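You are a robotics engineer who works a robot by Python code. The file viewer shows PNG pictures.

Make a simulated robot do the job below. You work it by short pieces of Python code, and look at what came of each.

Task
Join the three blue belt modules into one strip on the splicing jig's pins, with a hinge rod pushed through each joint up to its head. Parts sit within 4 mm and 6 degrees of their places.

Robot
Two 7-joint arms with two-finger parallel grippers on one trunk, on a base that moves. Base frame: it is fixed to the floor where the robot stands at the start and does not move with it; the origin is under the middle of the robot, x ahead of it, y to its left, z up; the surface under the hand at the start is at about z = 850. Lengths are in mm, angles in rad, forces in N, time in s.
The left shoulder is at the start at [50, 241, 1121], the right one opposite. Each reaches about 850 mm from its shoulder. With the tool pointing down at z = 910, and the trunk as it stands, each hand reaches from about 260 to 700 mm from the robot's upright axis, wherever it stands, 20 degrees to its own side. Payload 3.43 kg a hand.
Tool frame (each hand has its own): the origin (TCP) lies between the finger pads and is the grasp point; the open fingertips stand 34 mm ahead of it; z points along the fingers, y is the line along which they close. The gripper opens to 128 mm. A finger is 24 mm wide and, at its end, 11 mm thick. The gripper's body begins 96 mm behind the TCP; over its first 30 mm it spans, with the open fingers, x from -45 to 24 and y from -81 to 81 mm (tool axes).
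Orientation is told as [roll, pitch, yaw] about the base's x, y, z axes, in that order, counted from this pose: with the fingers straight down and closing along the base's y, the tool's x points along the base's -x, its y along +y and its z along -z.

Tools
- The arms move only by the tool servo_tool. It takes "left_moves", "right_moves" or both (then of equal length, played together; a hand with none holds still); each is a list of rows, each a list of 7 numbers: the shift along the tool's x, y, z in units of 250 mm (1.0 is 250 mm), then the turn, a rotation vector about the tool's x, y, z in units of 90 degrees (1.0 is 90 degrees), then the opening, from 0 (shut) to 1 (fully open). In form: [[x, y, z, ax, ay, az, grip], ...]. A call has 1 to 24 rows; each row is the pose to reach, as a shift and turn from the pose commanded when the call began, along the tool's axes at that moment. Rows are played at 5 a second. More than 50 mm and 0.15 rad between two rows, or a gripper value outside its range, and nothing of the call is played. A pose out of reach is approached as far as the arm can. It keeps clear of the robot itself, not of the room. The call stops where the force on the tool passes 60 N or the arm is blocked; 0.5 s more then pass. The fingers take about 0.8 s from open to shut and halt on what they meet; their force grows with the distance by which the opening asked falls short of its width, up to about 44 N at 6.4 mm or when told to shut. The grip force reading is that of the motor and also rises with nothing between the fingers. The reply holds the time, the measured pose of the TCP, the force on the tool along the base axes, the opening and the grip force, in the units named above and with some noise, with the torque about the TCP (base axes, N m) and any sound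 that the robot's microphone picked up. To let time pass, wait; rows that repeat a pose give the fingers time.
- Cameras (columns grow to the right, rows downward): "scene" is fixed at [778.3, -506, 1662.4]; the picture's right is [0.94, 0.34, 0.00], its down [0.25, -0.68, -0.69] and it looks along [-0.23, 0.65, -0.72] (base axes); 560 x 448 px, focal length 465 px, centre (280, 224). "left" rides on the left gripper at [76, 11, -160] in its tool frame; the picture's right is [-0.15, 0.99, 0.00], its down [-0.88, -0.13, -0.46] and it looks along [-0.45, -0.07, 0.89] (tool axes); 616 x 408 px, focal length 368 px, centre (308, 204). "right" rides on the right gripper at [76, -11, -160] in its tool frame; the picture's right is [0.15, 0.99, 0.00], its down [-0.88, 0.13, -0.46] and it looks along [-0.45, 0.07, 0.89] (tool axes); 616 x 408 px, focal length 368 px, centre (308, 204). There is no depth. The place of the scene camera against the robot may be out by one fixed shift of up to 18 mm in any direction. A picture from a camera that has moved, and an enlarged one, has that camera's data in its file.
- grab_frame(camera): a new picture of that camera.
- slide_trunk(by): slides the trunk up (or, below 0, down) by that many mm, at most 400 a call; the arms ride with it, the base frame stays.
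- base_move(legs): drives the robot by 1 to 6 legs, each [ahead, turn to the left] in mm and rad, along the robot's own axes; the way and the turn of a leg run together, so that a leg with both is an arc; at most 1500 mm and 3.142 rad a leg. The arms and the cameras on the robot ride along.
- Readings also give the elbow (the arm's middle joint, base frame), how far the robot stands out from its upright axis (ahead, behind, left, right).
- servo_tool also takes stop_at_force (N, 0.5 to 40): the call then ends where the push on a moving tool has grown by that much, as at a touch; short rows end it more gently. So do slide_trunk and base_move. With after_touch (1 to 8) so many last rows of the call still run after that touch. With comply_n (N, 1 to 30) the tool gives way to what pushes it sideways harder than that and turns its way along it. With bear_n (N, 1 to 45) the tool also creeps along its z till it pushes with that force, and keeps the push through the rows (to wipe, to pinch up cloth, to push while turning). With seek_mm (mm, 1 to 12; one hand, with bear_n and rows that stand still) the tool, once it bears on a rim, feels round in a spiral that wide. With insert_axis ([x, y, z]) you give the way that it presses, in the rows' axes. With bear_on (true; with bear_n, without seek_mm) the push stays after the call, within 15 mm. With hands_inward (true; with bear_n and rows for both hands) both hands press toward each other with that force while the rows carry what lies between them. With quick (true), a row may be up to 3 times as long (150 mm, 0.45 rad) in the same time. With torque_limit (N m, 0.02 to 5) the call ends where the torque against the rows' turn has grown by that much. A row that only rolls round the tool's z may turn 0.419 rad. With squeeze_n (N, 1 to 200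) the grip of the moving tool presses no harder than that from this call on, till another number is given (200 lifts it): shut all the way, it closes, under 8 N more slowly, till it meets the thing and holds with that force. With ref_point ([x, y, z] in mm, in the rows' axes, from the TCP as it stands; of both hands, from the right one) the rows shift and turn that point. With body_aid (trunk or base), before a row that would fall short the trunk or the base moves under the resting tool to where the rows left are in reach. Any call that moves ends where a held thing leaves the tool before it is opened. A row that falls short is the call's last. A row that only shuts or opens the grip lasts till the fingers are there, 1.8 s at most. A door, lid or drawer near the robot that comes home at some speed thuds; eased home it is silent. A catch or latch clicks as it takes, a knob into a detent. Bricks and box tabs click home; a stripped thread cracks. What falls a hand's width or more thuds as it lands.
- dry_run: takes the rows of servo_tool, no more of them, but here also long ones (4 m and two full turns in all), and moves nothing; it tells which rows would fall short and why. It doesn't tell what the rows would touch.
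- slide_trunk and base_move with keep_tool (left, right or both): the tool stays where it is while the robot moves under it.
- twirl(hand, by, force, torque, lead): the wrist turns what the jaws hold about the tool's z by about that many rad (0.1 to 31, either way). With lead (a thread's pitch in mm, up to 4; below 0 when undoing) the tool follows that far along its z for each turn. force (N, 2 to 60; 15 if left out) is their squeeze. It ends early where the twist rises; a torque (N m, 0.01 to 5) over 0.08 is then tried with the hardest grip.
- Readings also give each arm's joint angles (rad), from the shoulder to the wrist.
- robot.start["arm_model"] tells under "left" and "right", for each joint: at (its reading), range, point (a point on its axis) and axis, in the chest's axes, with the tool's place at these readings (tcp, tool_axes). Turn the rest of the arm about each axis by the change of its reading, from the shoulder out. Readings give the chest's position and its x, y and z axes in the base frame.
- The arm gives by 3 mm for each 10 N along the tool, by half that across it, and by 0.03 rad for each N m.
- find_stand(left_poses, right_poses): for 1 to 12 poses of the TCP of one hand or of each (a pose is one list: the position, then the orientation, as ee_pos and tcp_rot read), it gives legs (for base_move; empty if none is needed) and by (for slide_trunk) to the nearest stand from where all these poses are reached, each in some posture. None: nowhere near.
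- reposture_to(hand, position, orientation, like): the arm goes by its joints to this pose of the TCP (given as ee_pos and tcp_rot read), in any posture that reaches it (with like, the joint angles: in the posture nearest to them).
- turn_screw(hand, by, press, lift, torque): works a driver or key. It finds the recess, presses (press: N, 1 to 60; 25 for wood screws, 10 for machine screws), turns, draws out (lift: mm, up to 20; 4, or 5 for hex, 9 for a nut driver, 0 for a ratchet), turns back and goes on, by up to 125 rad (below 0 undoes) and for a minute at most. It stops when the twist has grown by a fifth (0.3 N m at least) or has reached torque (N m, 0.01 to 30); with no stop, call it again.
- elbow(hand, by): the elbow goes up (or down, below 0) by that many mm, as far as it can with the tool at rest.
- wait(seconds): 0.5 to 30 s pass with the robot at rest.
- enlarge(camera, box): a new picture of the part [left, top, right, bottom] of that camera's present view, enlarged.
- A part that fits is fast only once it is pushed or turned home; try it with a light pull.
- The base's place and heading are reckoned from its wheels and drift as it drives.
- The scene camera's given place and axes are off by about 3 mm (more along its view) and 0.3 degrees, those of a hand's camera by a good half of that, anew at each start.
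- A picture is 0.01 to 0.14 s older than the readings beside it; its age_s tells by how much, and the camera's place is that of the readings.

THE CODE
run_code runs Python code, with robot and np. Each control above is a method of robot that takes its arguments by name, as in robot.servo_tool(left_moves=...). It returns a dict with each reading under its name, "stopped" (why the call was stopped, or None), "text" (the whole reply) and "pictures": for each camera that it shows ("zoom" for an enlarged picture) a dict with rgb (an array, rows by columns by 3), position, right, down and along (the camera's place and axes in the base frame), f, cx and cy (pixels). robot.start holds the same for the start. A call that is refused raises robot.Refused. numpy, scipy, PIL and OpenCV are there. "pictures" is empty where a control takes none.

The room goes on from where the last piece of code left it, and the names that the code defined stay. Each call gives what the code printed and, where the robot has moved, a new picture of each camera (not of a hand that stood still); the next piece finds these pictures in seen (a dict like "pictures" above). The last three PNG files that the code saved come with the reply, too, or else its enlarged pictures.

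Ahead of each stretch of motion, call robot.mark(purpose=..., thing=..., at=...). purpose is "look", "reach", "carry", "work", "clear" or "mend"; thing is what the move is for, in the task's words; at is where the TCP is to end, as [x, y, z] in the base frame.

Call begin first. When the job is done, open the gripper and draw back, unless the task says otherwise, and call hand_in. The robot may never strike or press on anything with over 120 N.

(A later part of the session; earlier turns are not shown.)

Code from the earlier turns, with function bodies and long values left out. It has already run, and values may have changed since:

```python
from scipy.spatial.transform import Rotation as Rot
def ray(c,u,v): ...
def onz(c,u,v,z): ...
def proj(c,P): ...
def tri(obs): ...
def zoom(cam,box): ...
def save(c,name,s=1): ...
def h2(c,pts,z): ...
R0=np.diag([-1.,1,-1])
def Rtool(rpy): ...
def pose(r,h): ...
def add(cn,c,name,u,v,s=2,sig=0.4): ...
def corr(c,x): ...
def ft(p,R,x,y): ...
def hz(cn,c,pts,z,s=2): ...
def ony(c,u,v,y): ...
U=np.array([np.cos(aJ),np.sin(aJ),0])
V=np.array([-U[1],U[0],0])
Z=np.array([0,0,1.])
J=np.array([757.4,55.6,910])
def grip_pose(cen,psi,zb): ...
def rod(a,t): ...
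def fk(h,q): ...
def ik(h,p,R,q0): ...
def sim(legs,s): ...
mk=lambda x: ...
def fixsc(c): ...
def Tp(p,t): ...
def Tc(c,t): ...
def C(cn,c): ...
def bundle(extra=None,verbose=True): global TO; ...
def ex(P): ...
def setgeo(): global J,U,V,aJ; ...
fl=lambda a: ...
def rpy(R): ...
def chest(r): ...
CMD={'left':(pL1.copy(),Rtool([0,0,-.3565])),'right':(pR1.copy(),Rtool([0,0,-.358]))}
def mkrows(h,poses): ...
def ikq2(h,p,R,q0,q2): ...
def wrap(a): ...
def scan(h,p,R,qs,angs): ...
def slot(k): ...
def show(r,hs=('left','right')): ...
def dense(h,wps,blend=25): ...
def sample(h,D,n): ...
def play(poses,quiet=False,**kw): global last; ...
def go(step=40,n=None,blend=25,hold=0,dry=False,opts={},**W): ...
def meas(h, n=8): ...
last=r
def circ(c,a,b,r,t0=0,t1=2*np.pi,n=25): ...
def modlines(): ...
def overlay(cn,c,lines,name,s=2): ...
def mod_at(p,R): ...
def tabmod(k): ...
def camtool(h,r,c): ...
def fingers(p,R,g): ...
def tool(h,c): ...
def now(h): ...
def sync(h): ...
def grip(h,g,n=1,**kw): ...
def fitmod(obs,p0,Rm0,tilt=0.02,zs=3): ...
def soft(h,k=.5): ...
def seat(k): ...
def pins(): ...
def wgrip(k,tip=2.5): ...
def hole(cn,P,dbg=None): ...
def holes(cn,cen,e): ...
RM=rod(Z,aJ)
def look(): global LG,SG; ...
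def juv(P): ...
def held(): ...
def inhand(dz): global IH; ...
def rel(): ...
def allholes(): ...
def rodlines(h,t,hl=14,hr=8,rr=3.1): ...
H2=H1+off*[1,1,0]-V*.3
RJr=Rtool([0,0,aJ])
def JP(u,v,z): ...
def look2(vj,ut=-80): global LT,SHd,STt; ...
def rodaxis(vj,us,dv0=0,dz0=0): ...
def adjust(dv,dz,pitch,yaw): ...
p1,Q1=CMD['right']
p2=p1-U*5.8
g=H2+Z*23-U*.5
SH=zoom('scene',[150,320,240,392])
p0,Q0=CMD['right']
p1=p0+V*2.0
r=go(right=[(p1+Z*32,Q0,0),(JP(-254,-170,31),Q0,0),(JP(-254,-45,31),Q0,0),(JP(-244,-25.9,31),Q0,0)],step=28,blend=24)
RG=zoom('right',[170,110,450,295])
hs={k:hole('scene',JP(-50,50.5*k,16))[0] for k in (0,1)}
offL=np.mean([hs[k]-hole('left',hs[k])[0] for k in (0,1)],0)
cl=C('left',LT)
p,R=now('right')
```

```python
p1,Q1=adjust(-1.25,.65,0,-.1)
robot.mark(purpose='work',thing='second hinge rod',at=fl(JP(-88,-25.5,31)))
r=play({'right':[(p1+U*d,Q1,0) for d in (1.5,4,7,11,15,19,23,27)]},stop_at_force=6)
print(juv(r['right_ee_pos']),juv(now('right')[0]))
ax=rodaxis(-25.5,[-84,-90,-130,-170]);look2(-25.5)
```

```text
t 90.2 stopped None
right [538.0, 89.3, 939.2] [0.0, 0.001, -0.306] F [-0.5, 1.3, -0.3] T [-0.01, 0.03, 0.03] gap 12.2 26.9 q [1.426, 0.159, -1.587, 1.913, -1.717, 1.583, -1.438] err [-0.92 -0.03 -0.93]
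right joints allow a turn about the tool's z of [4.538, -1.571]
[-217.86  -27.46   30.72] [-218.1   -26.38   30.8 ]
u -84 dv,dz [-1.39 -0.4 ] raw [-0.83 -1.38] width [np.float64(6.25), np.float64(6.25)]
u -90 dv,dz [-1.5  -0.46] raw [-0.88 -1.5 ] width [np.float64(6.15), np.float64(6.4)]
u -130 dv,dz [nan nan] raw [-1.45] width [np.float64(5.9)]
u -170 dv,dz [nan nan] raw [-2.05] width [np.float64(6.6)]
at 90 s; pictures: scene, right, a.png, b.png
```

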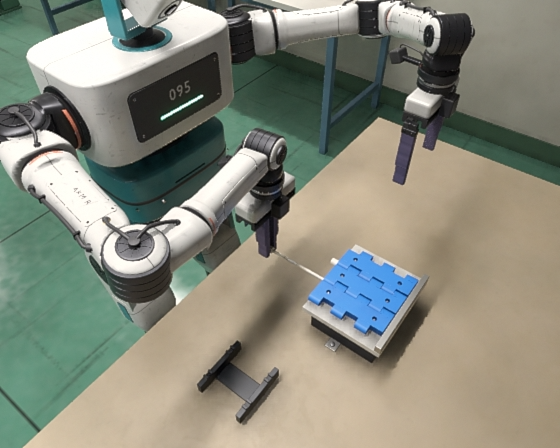

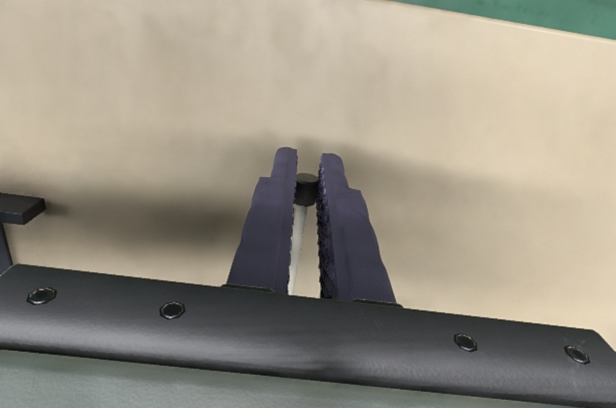

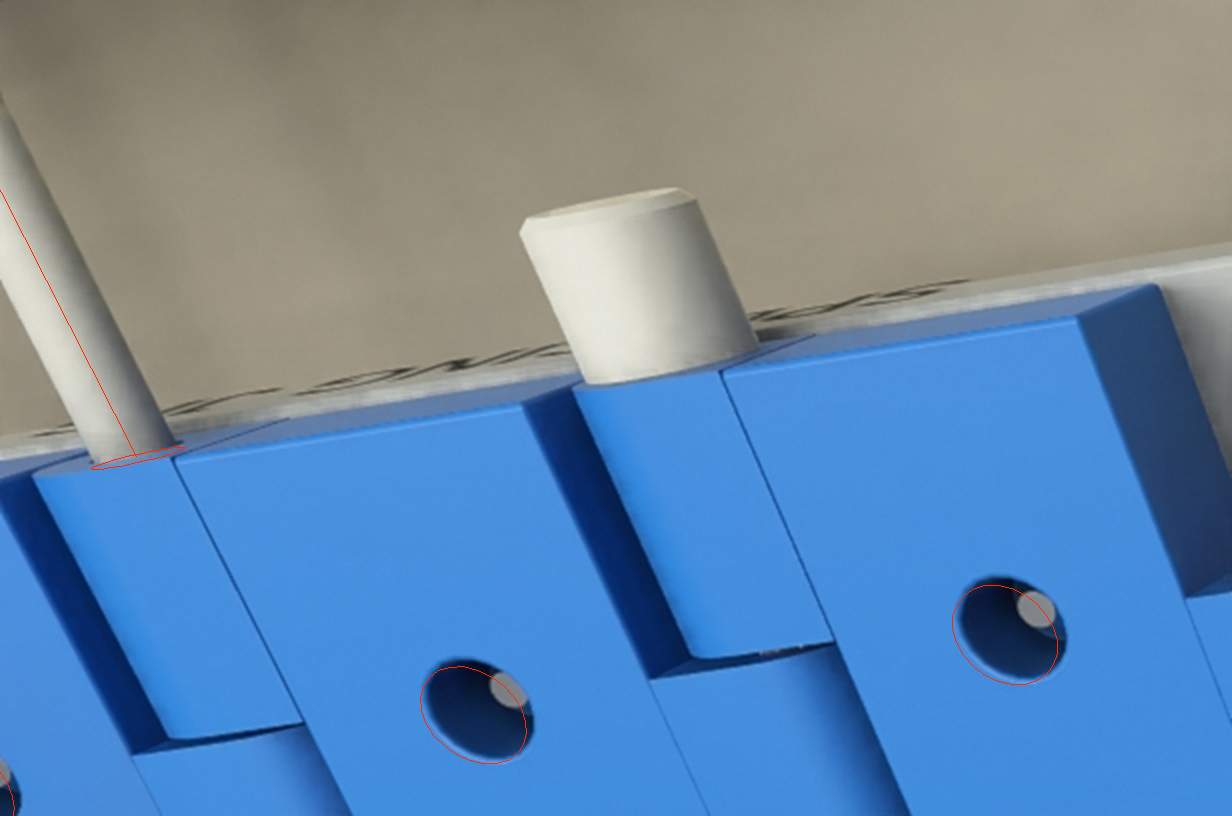

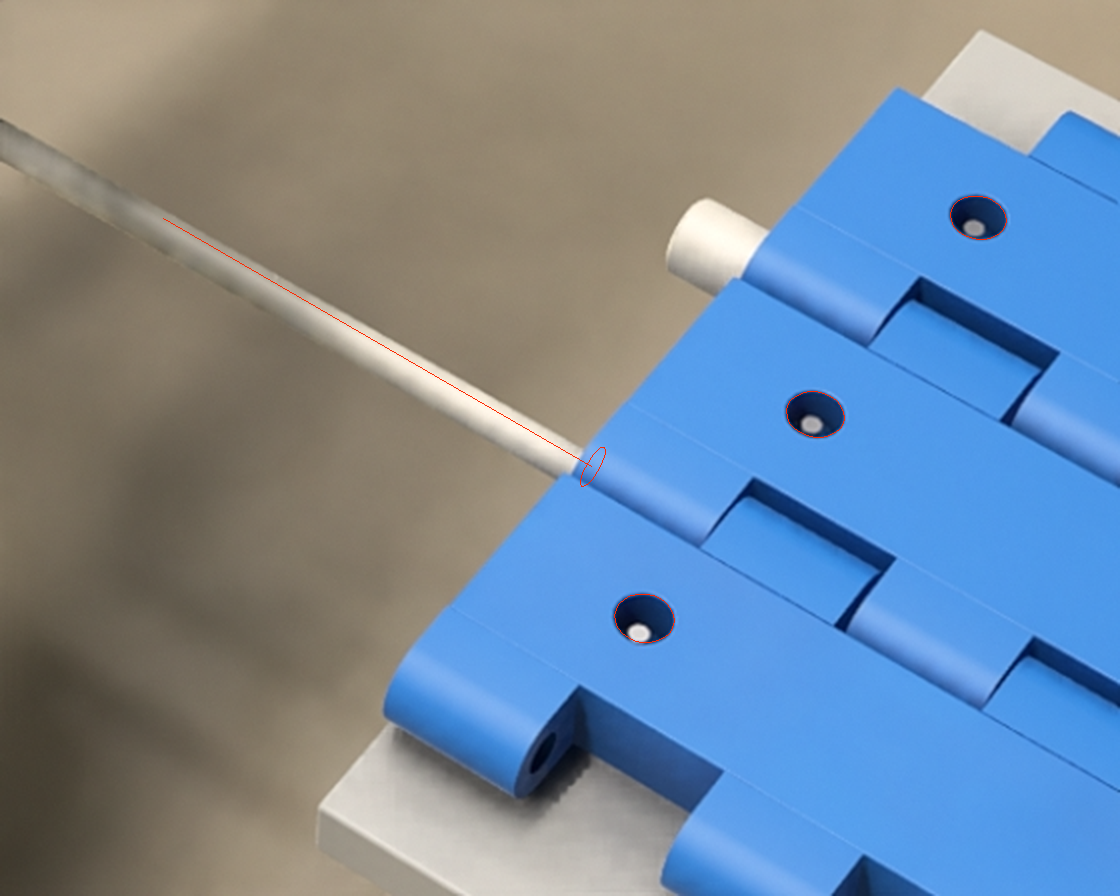

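```python
p1,Q1=adjust(1.0,.2,0,0)
r=play({'right':[(p1+U*d,Q1,0) for d in np.linspace(4,119,24)]},stop_at_force=10)
print(juv(r['right_ee_pos']),juv(now('right')[0]),RM.T@r['right_wrist_force'])
if not r['stopped'] and np.linalg.norm(r['right_wrist_force'])<6:
    p1,Q1=CMD['right']
    r=play({'right':[(p1+U*d,Q1,0) for d in (3,6,8,9.5,11,12.5,14,15.5)]},stop_at_force=12)
    print(juv(r['right_ee_pos']),juv(CMD['right'][0]),RM.T@r['right_wrist_force'],RM.T@r['right_torque'])
look2(-25.5);save(LT,'a.png',2);save(STt,'b.png',2)
RG=zoom('right',[240,150,380,243]);save(RG,'c.png',2)
```

```text
t 95.4 stopped None
right [652.9, 55.1, 940.8] [-0.003, 0.001, -0.307] F [0.2, -0.3, 0.9] T [-0.02, 0.03, 0.0] gap 12.2 26.8 q [1.454, 0.103, -1.564, 1.461, -1.684, 1.555, -1.833] err [0.28 0.9  0.47]
right joints allow a turn about the tool's z of [4.887, -1.047]
[-98.   -25.21  32.32] [-97.58 -24.79  31.26] [ 0.28 -0.23  0.9 ]
t 97.4 stopped None
right [662.4, 52.5, 939.8] [-0.003, 0.011, -0.306] F [-10.6, 3.7, 1.1] T [0.0, 0.15, -0.12] gap 12.2 26.6 q [1.456, 0.086, -1.562, 1.401, -1.674, 1.557, -1.876] err [-4.99  3.   -0.53]
right joints allow a turn about the tool's z of [4.887, -1.047]
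[-88.16 -24.81  31.32] [-82.5  -26.15  31.85] [-11.22   0.31   1.1 ] [-0.05  0.14 -0.12]
at 97 s; pictures: scene, right, a.png, b.png, c.png
```

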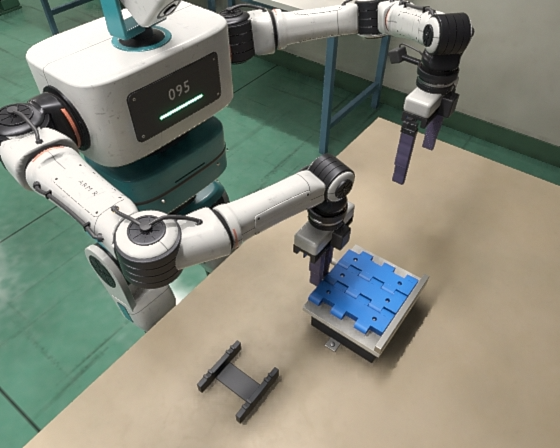

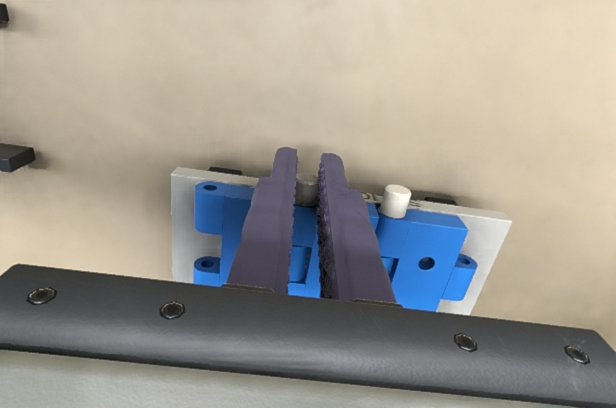

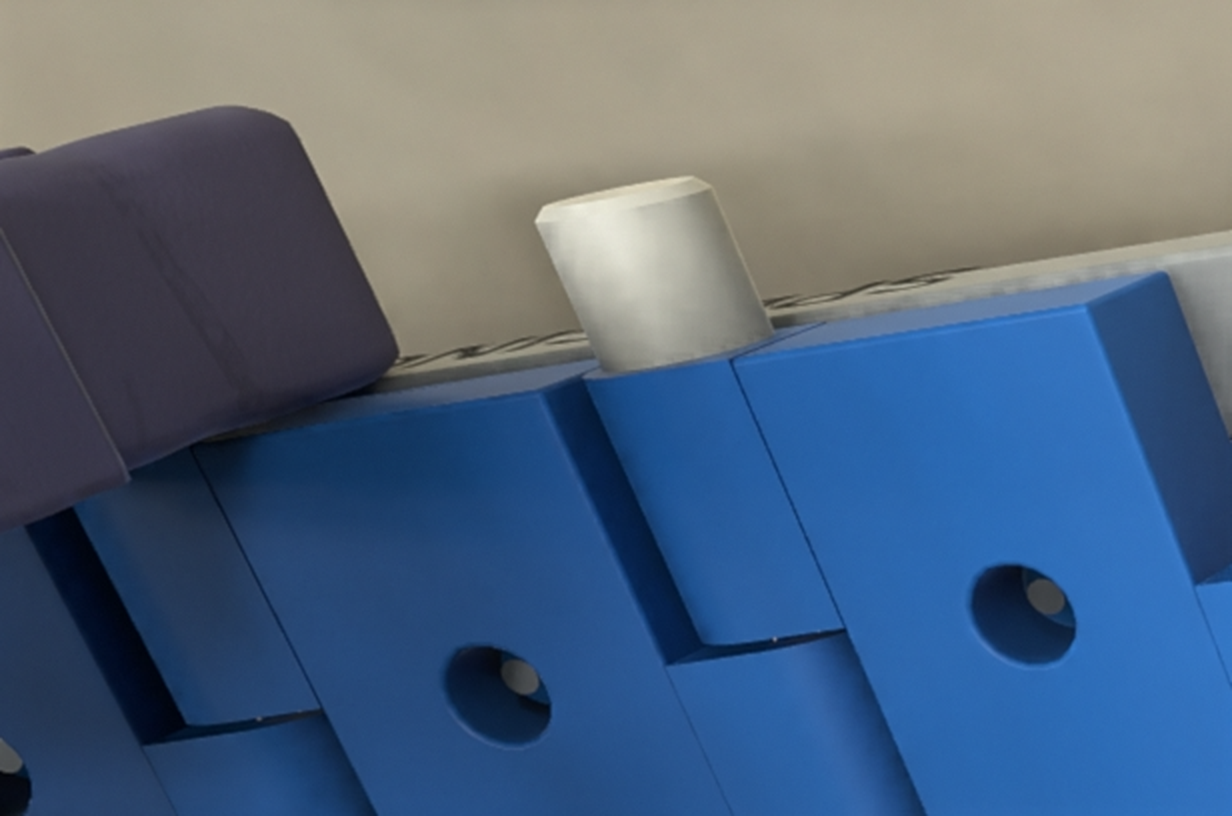

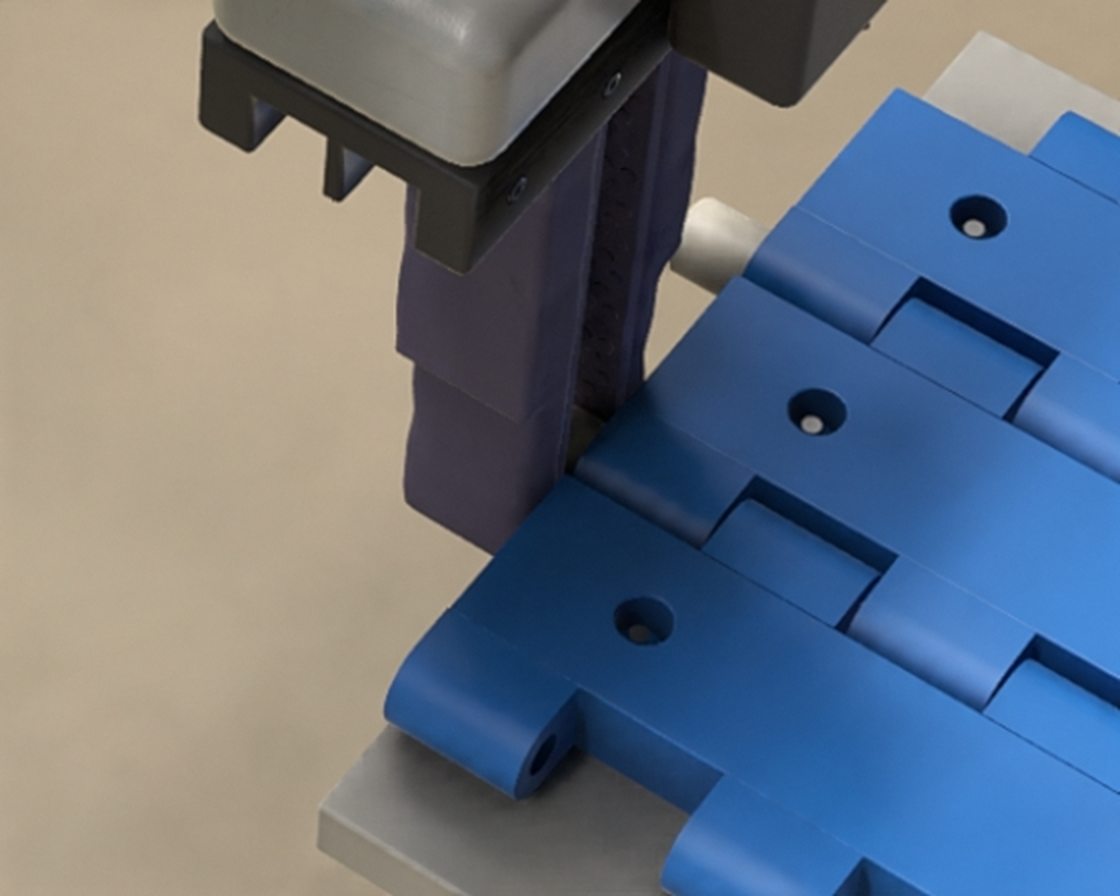

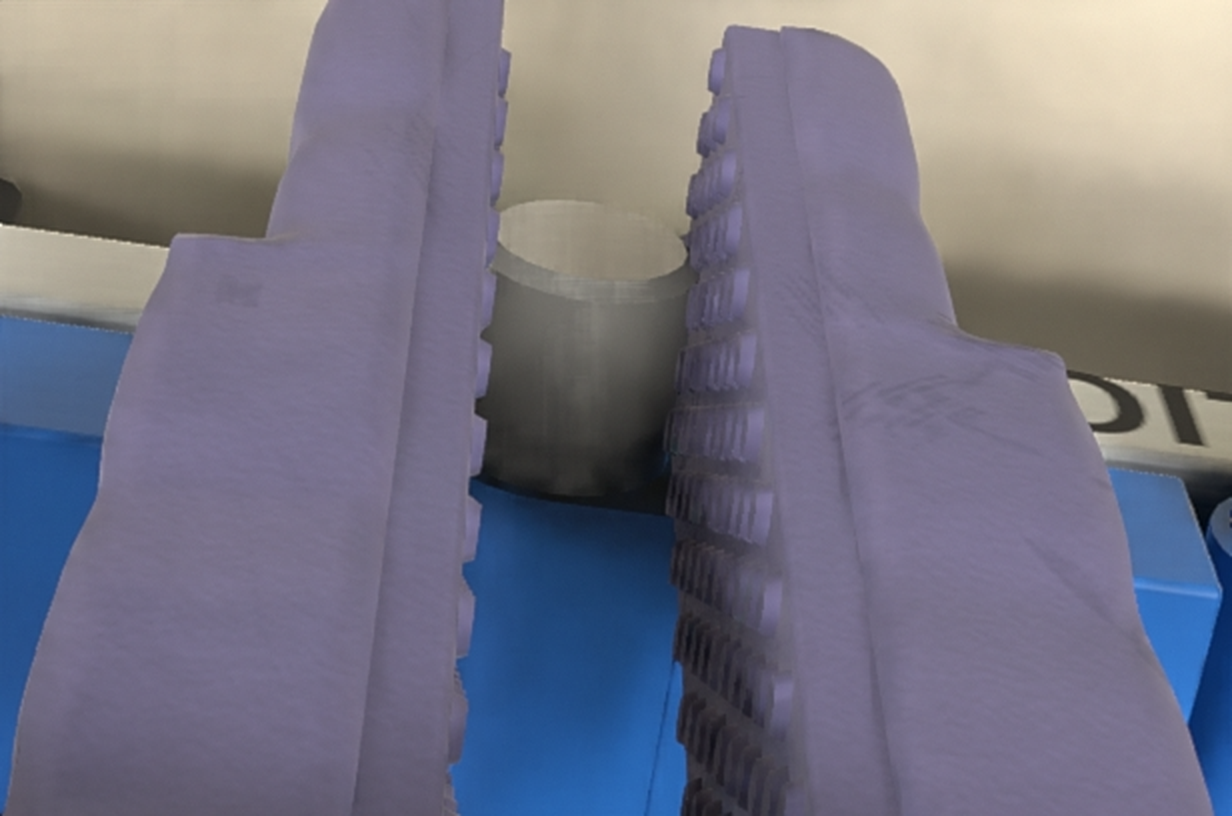

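```python
p1,Q1=CMD['right'];p2=p1-U*4.2;end=JP(-135,-45,175)
robot.mark(purpose='clear',thing='second hinge rod',at=fl(end))
r=play({'right':[(p1-U*2.2,Q1,0),(p2,Q1,0),(p2,Q1,30)]})
r=go(right=[(p2-U*30+Z*25,Q1,34),(end,Q1,128)],step=32,blend=22)
HS=allholes()
SG=zoom('scene',[295,240,435,352]);overlay('scene',SG,[l for k in (-1,0,1) for l in mod_at(J+V*50.8*k,RM)[:1]],'a.png')
b=robot.grab_frame(camera='right')['pictures']['right'];u,v=proj(C('right',b),JP(-60,0,8))
RG=zoom('right',[int(u-110),int(v-60),int(u+110),int(v+86)]);save(RG,'b.png',2)
LT=zoom('left',[0,60,140,153]);save(LT,'c.png',2)
```

```text
t 98.5 stopped None
right [662.7, 54.2, 940.4] [-0.002, 0.001, -0.302] F [-2.8, 4.0, -0.4] T [0.1, 0.07, -0.04] gap 30.1 0.0 q [1.457, 0.089, -1.564, 1.417, -1.681, 1.552, -1.866] err [-0.69  3.42  0.07]
right joints allow a turn about the tool's z of [4.887, -1.047]
t 100.4 stopped None
right [611.2, 48.7, 1084.1] [-0.005, 0.0, -0.311] F [0.6, 0.3, 0.4] T [-0.01, -0.02, 0.01] gap 128.3 0.0 q [1.728, 0.178, -1.433, 1.623, -1.407, 1.73, -1.719] err [-0.44  1.24  0.62]
right joints allow a turn about the tool's z of [5.411, -1.222]
-1 -50 [-49.31 -50.97  16.  ] 4.59 0.1
-1 50 [ 50.8  -50.84  16.  ] 4.58 0.11
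0 -50 [-49.3   -0.24  16.  ] 4.58 0.12
0 50 [50.71  0.28 16.  ] 4.58 0.11
1 -50 [-49.32  50.12  16.  ] 4.56 0.12
1 50 [50.76 50.26 16.  ] 4.58 0.13
at 100 s; pictures: scene, right, a.png, b.png, c.png
```

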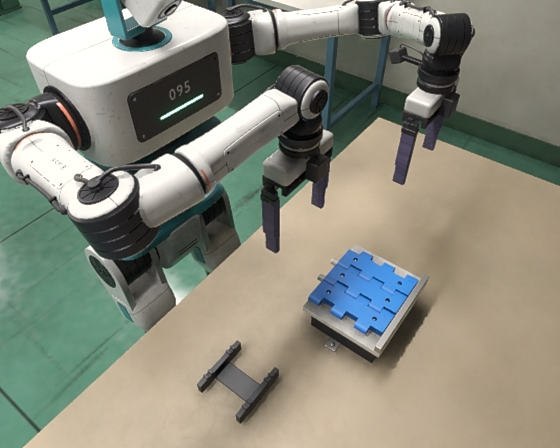

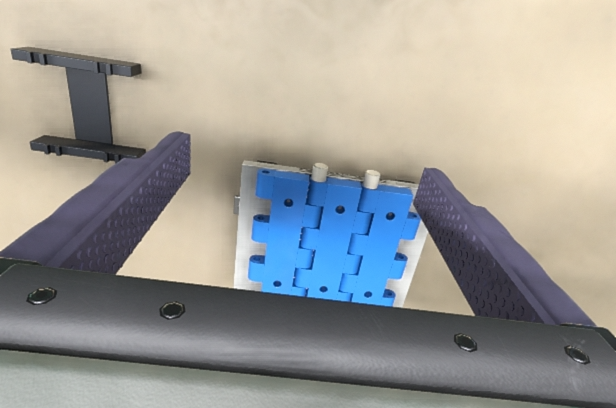

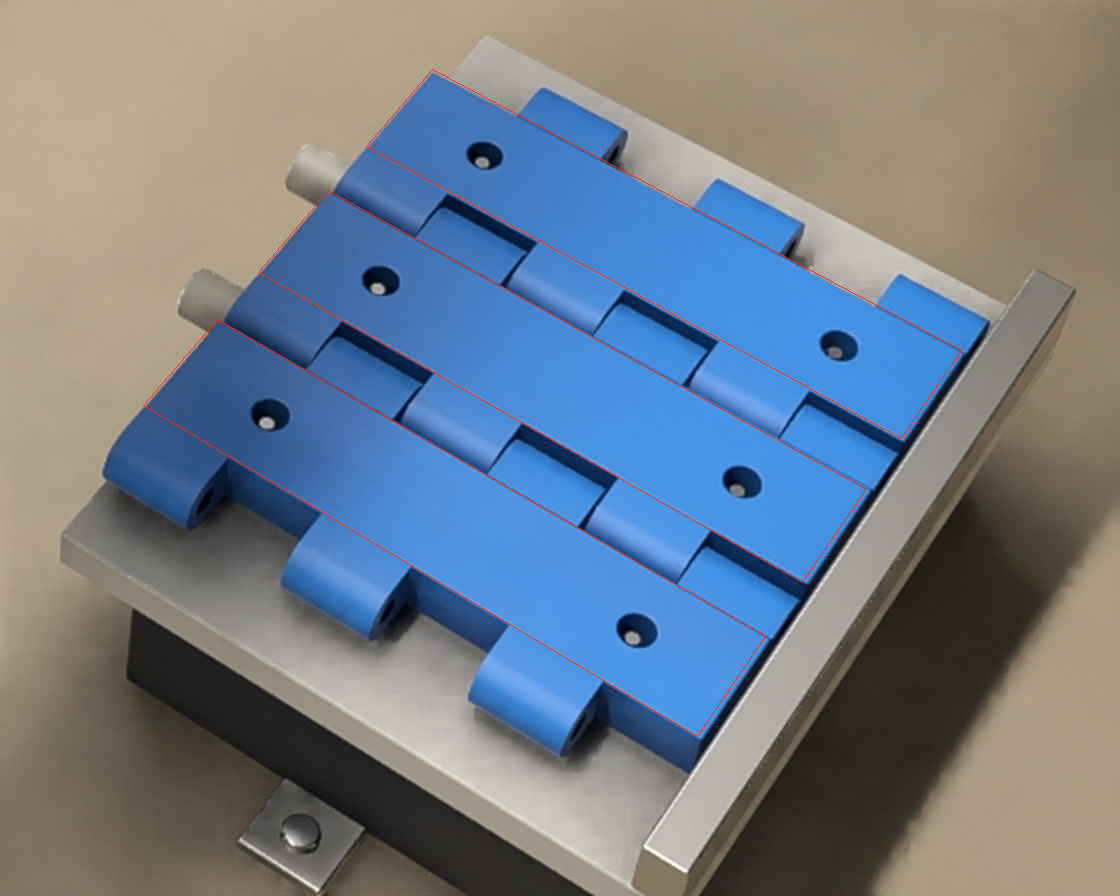

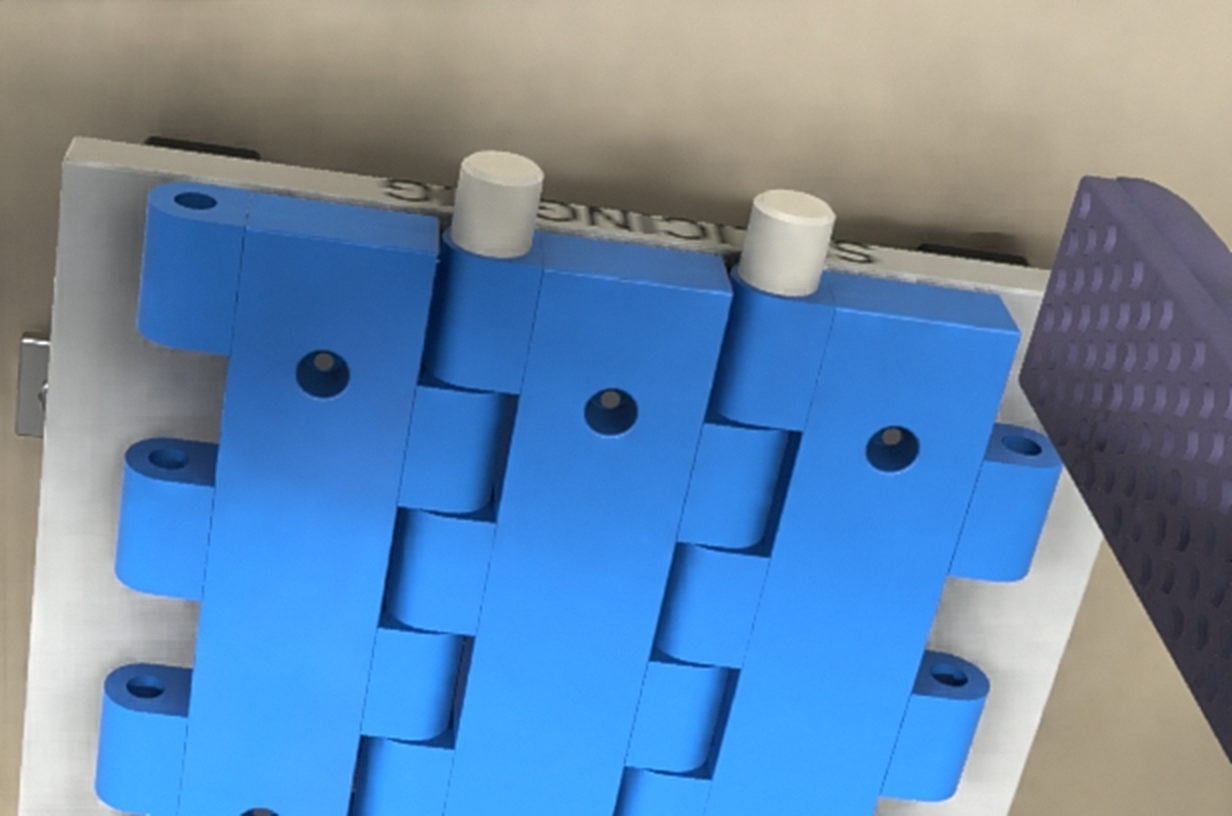

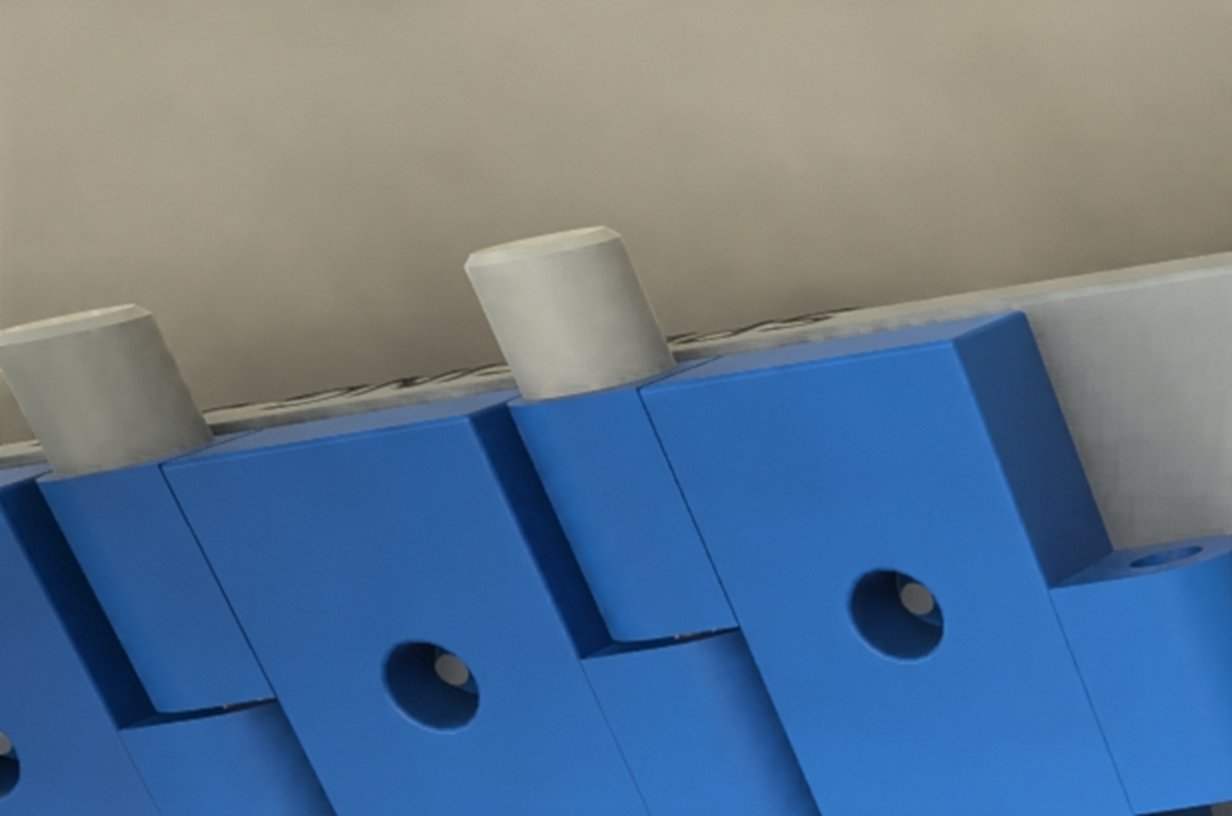

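Request:
hand_in()

```text
Handed in.
```

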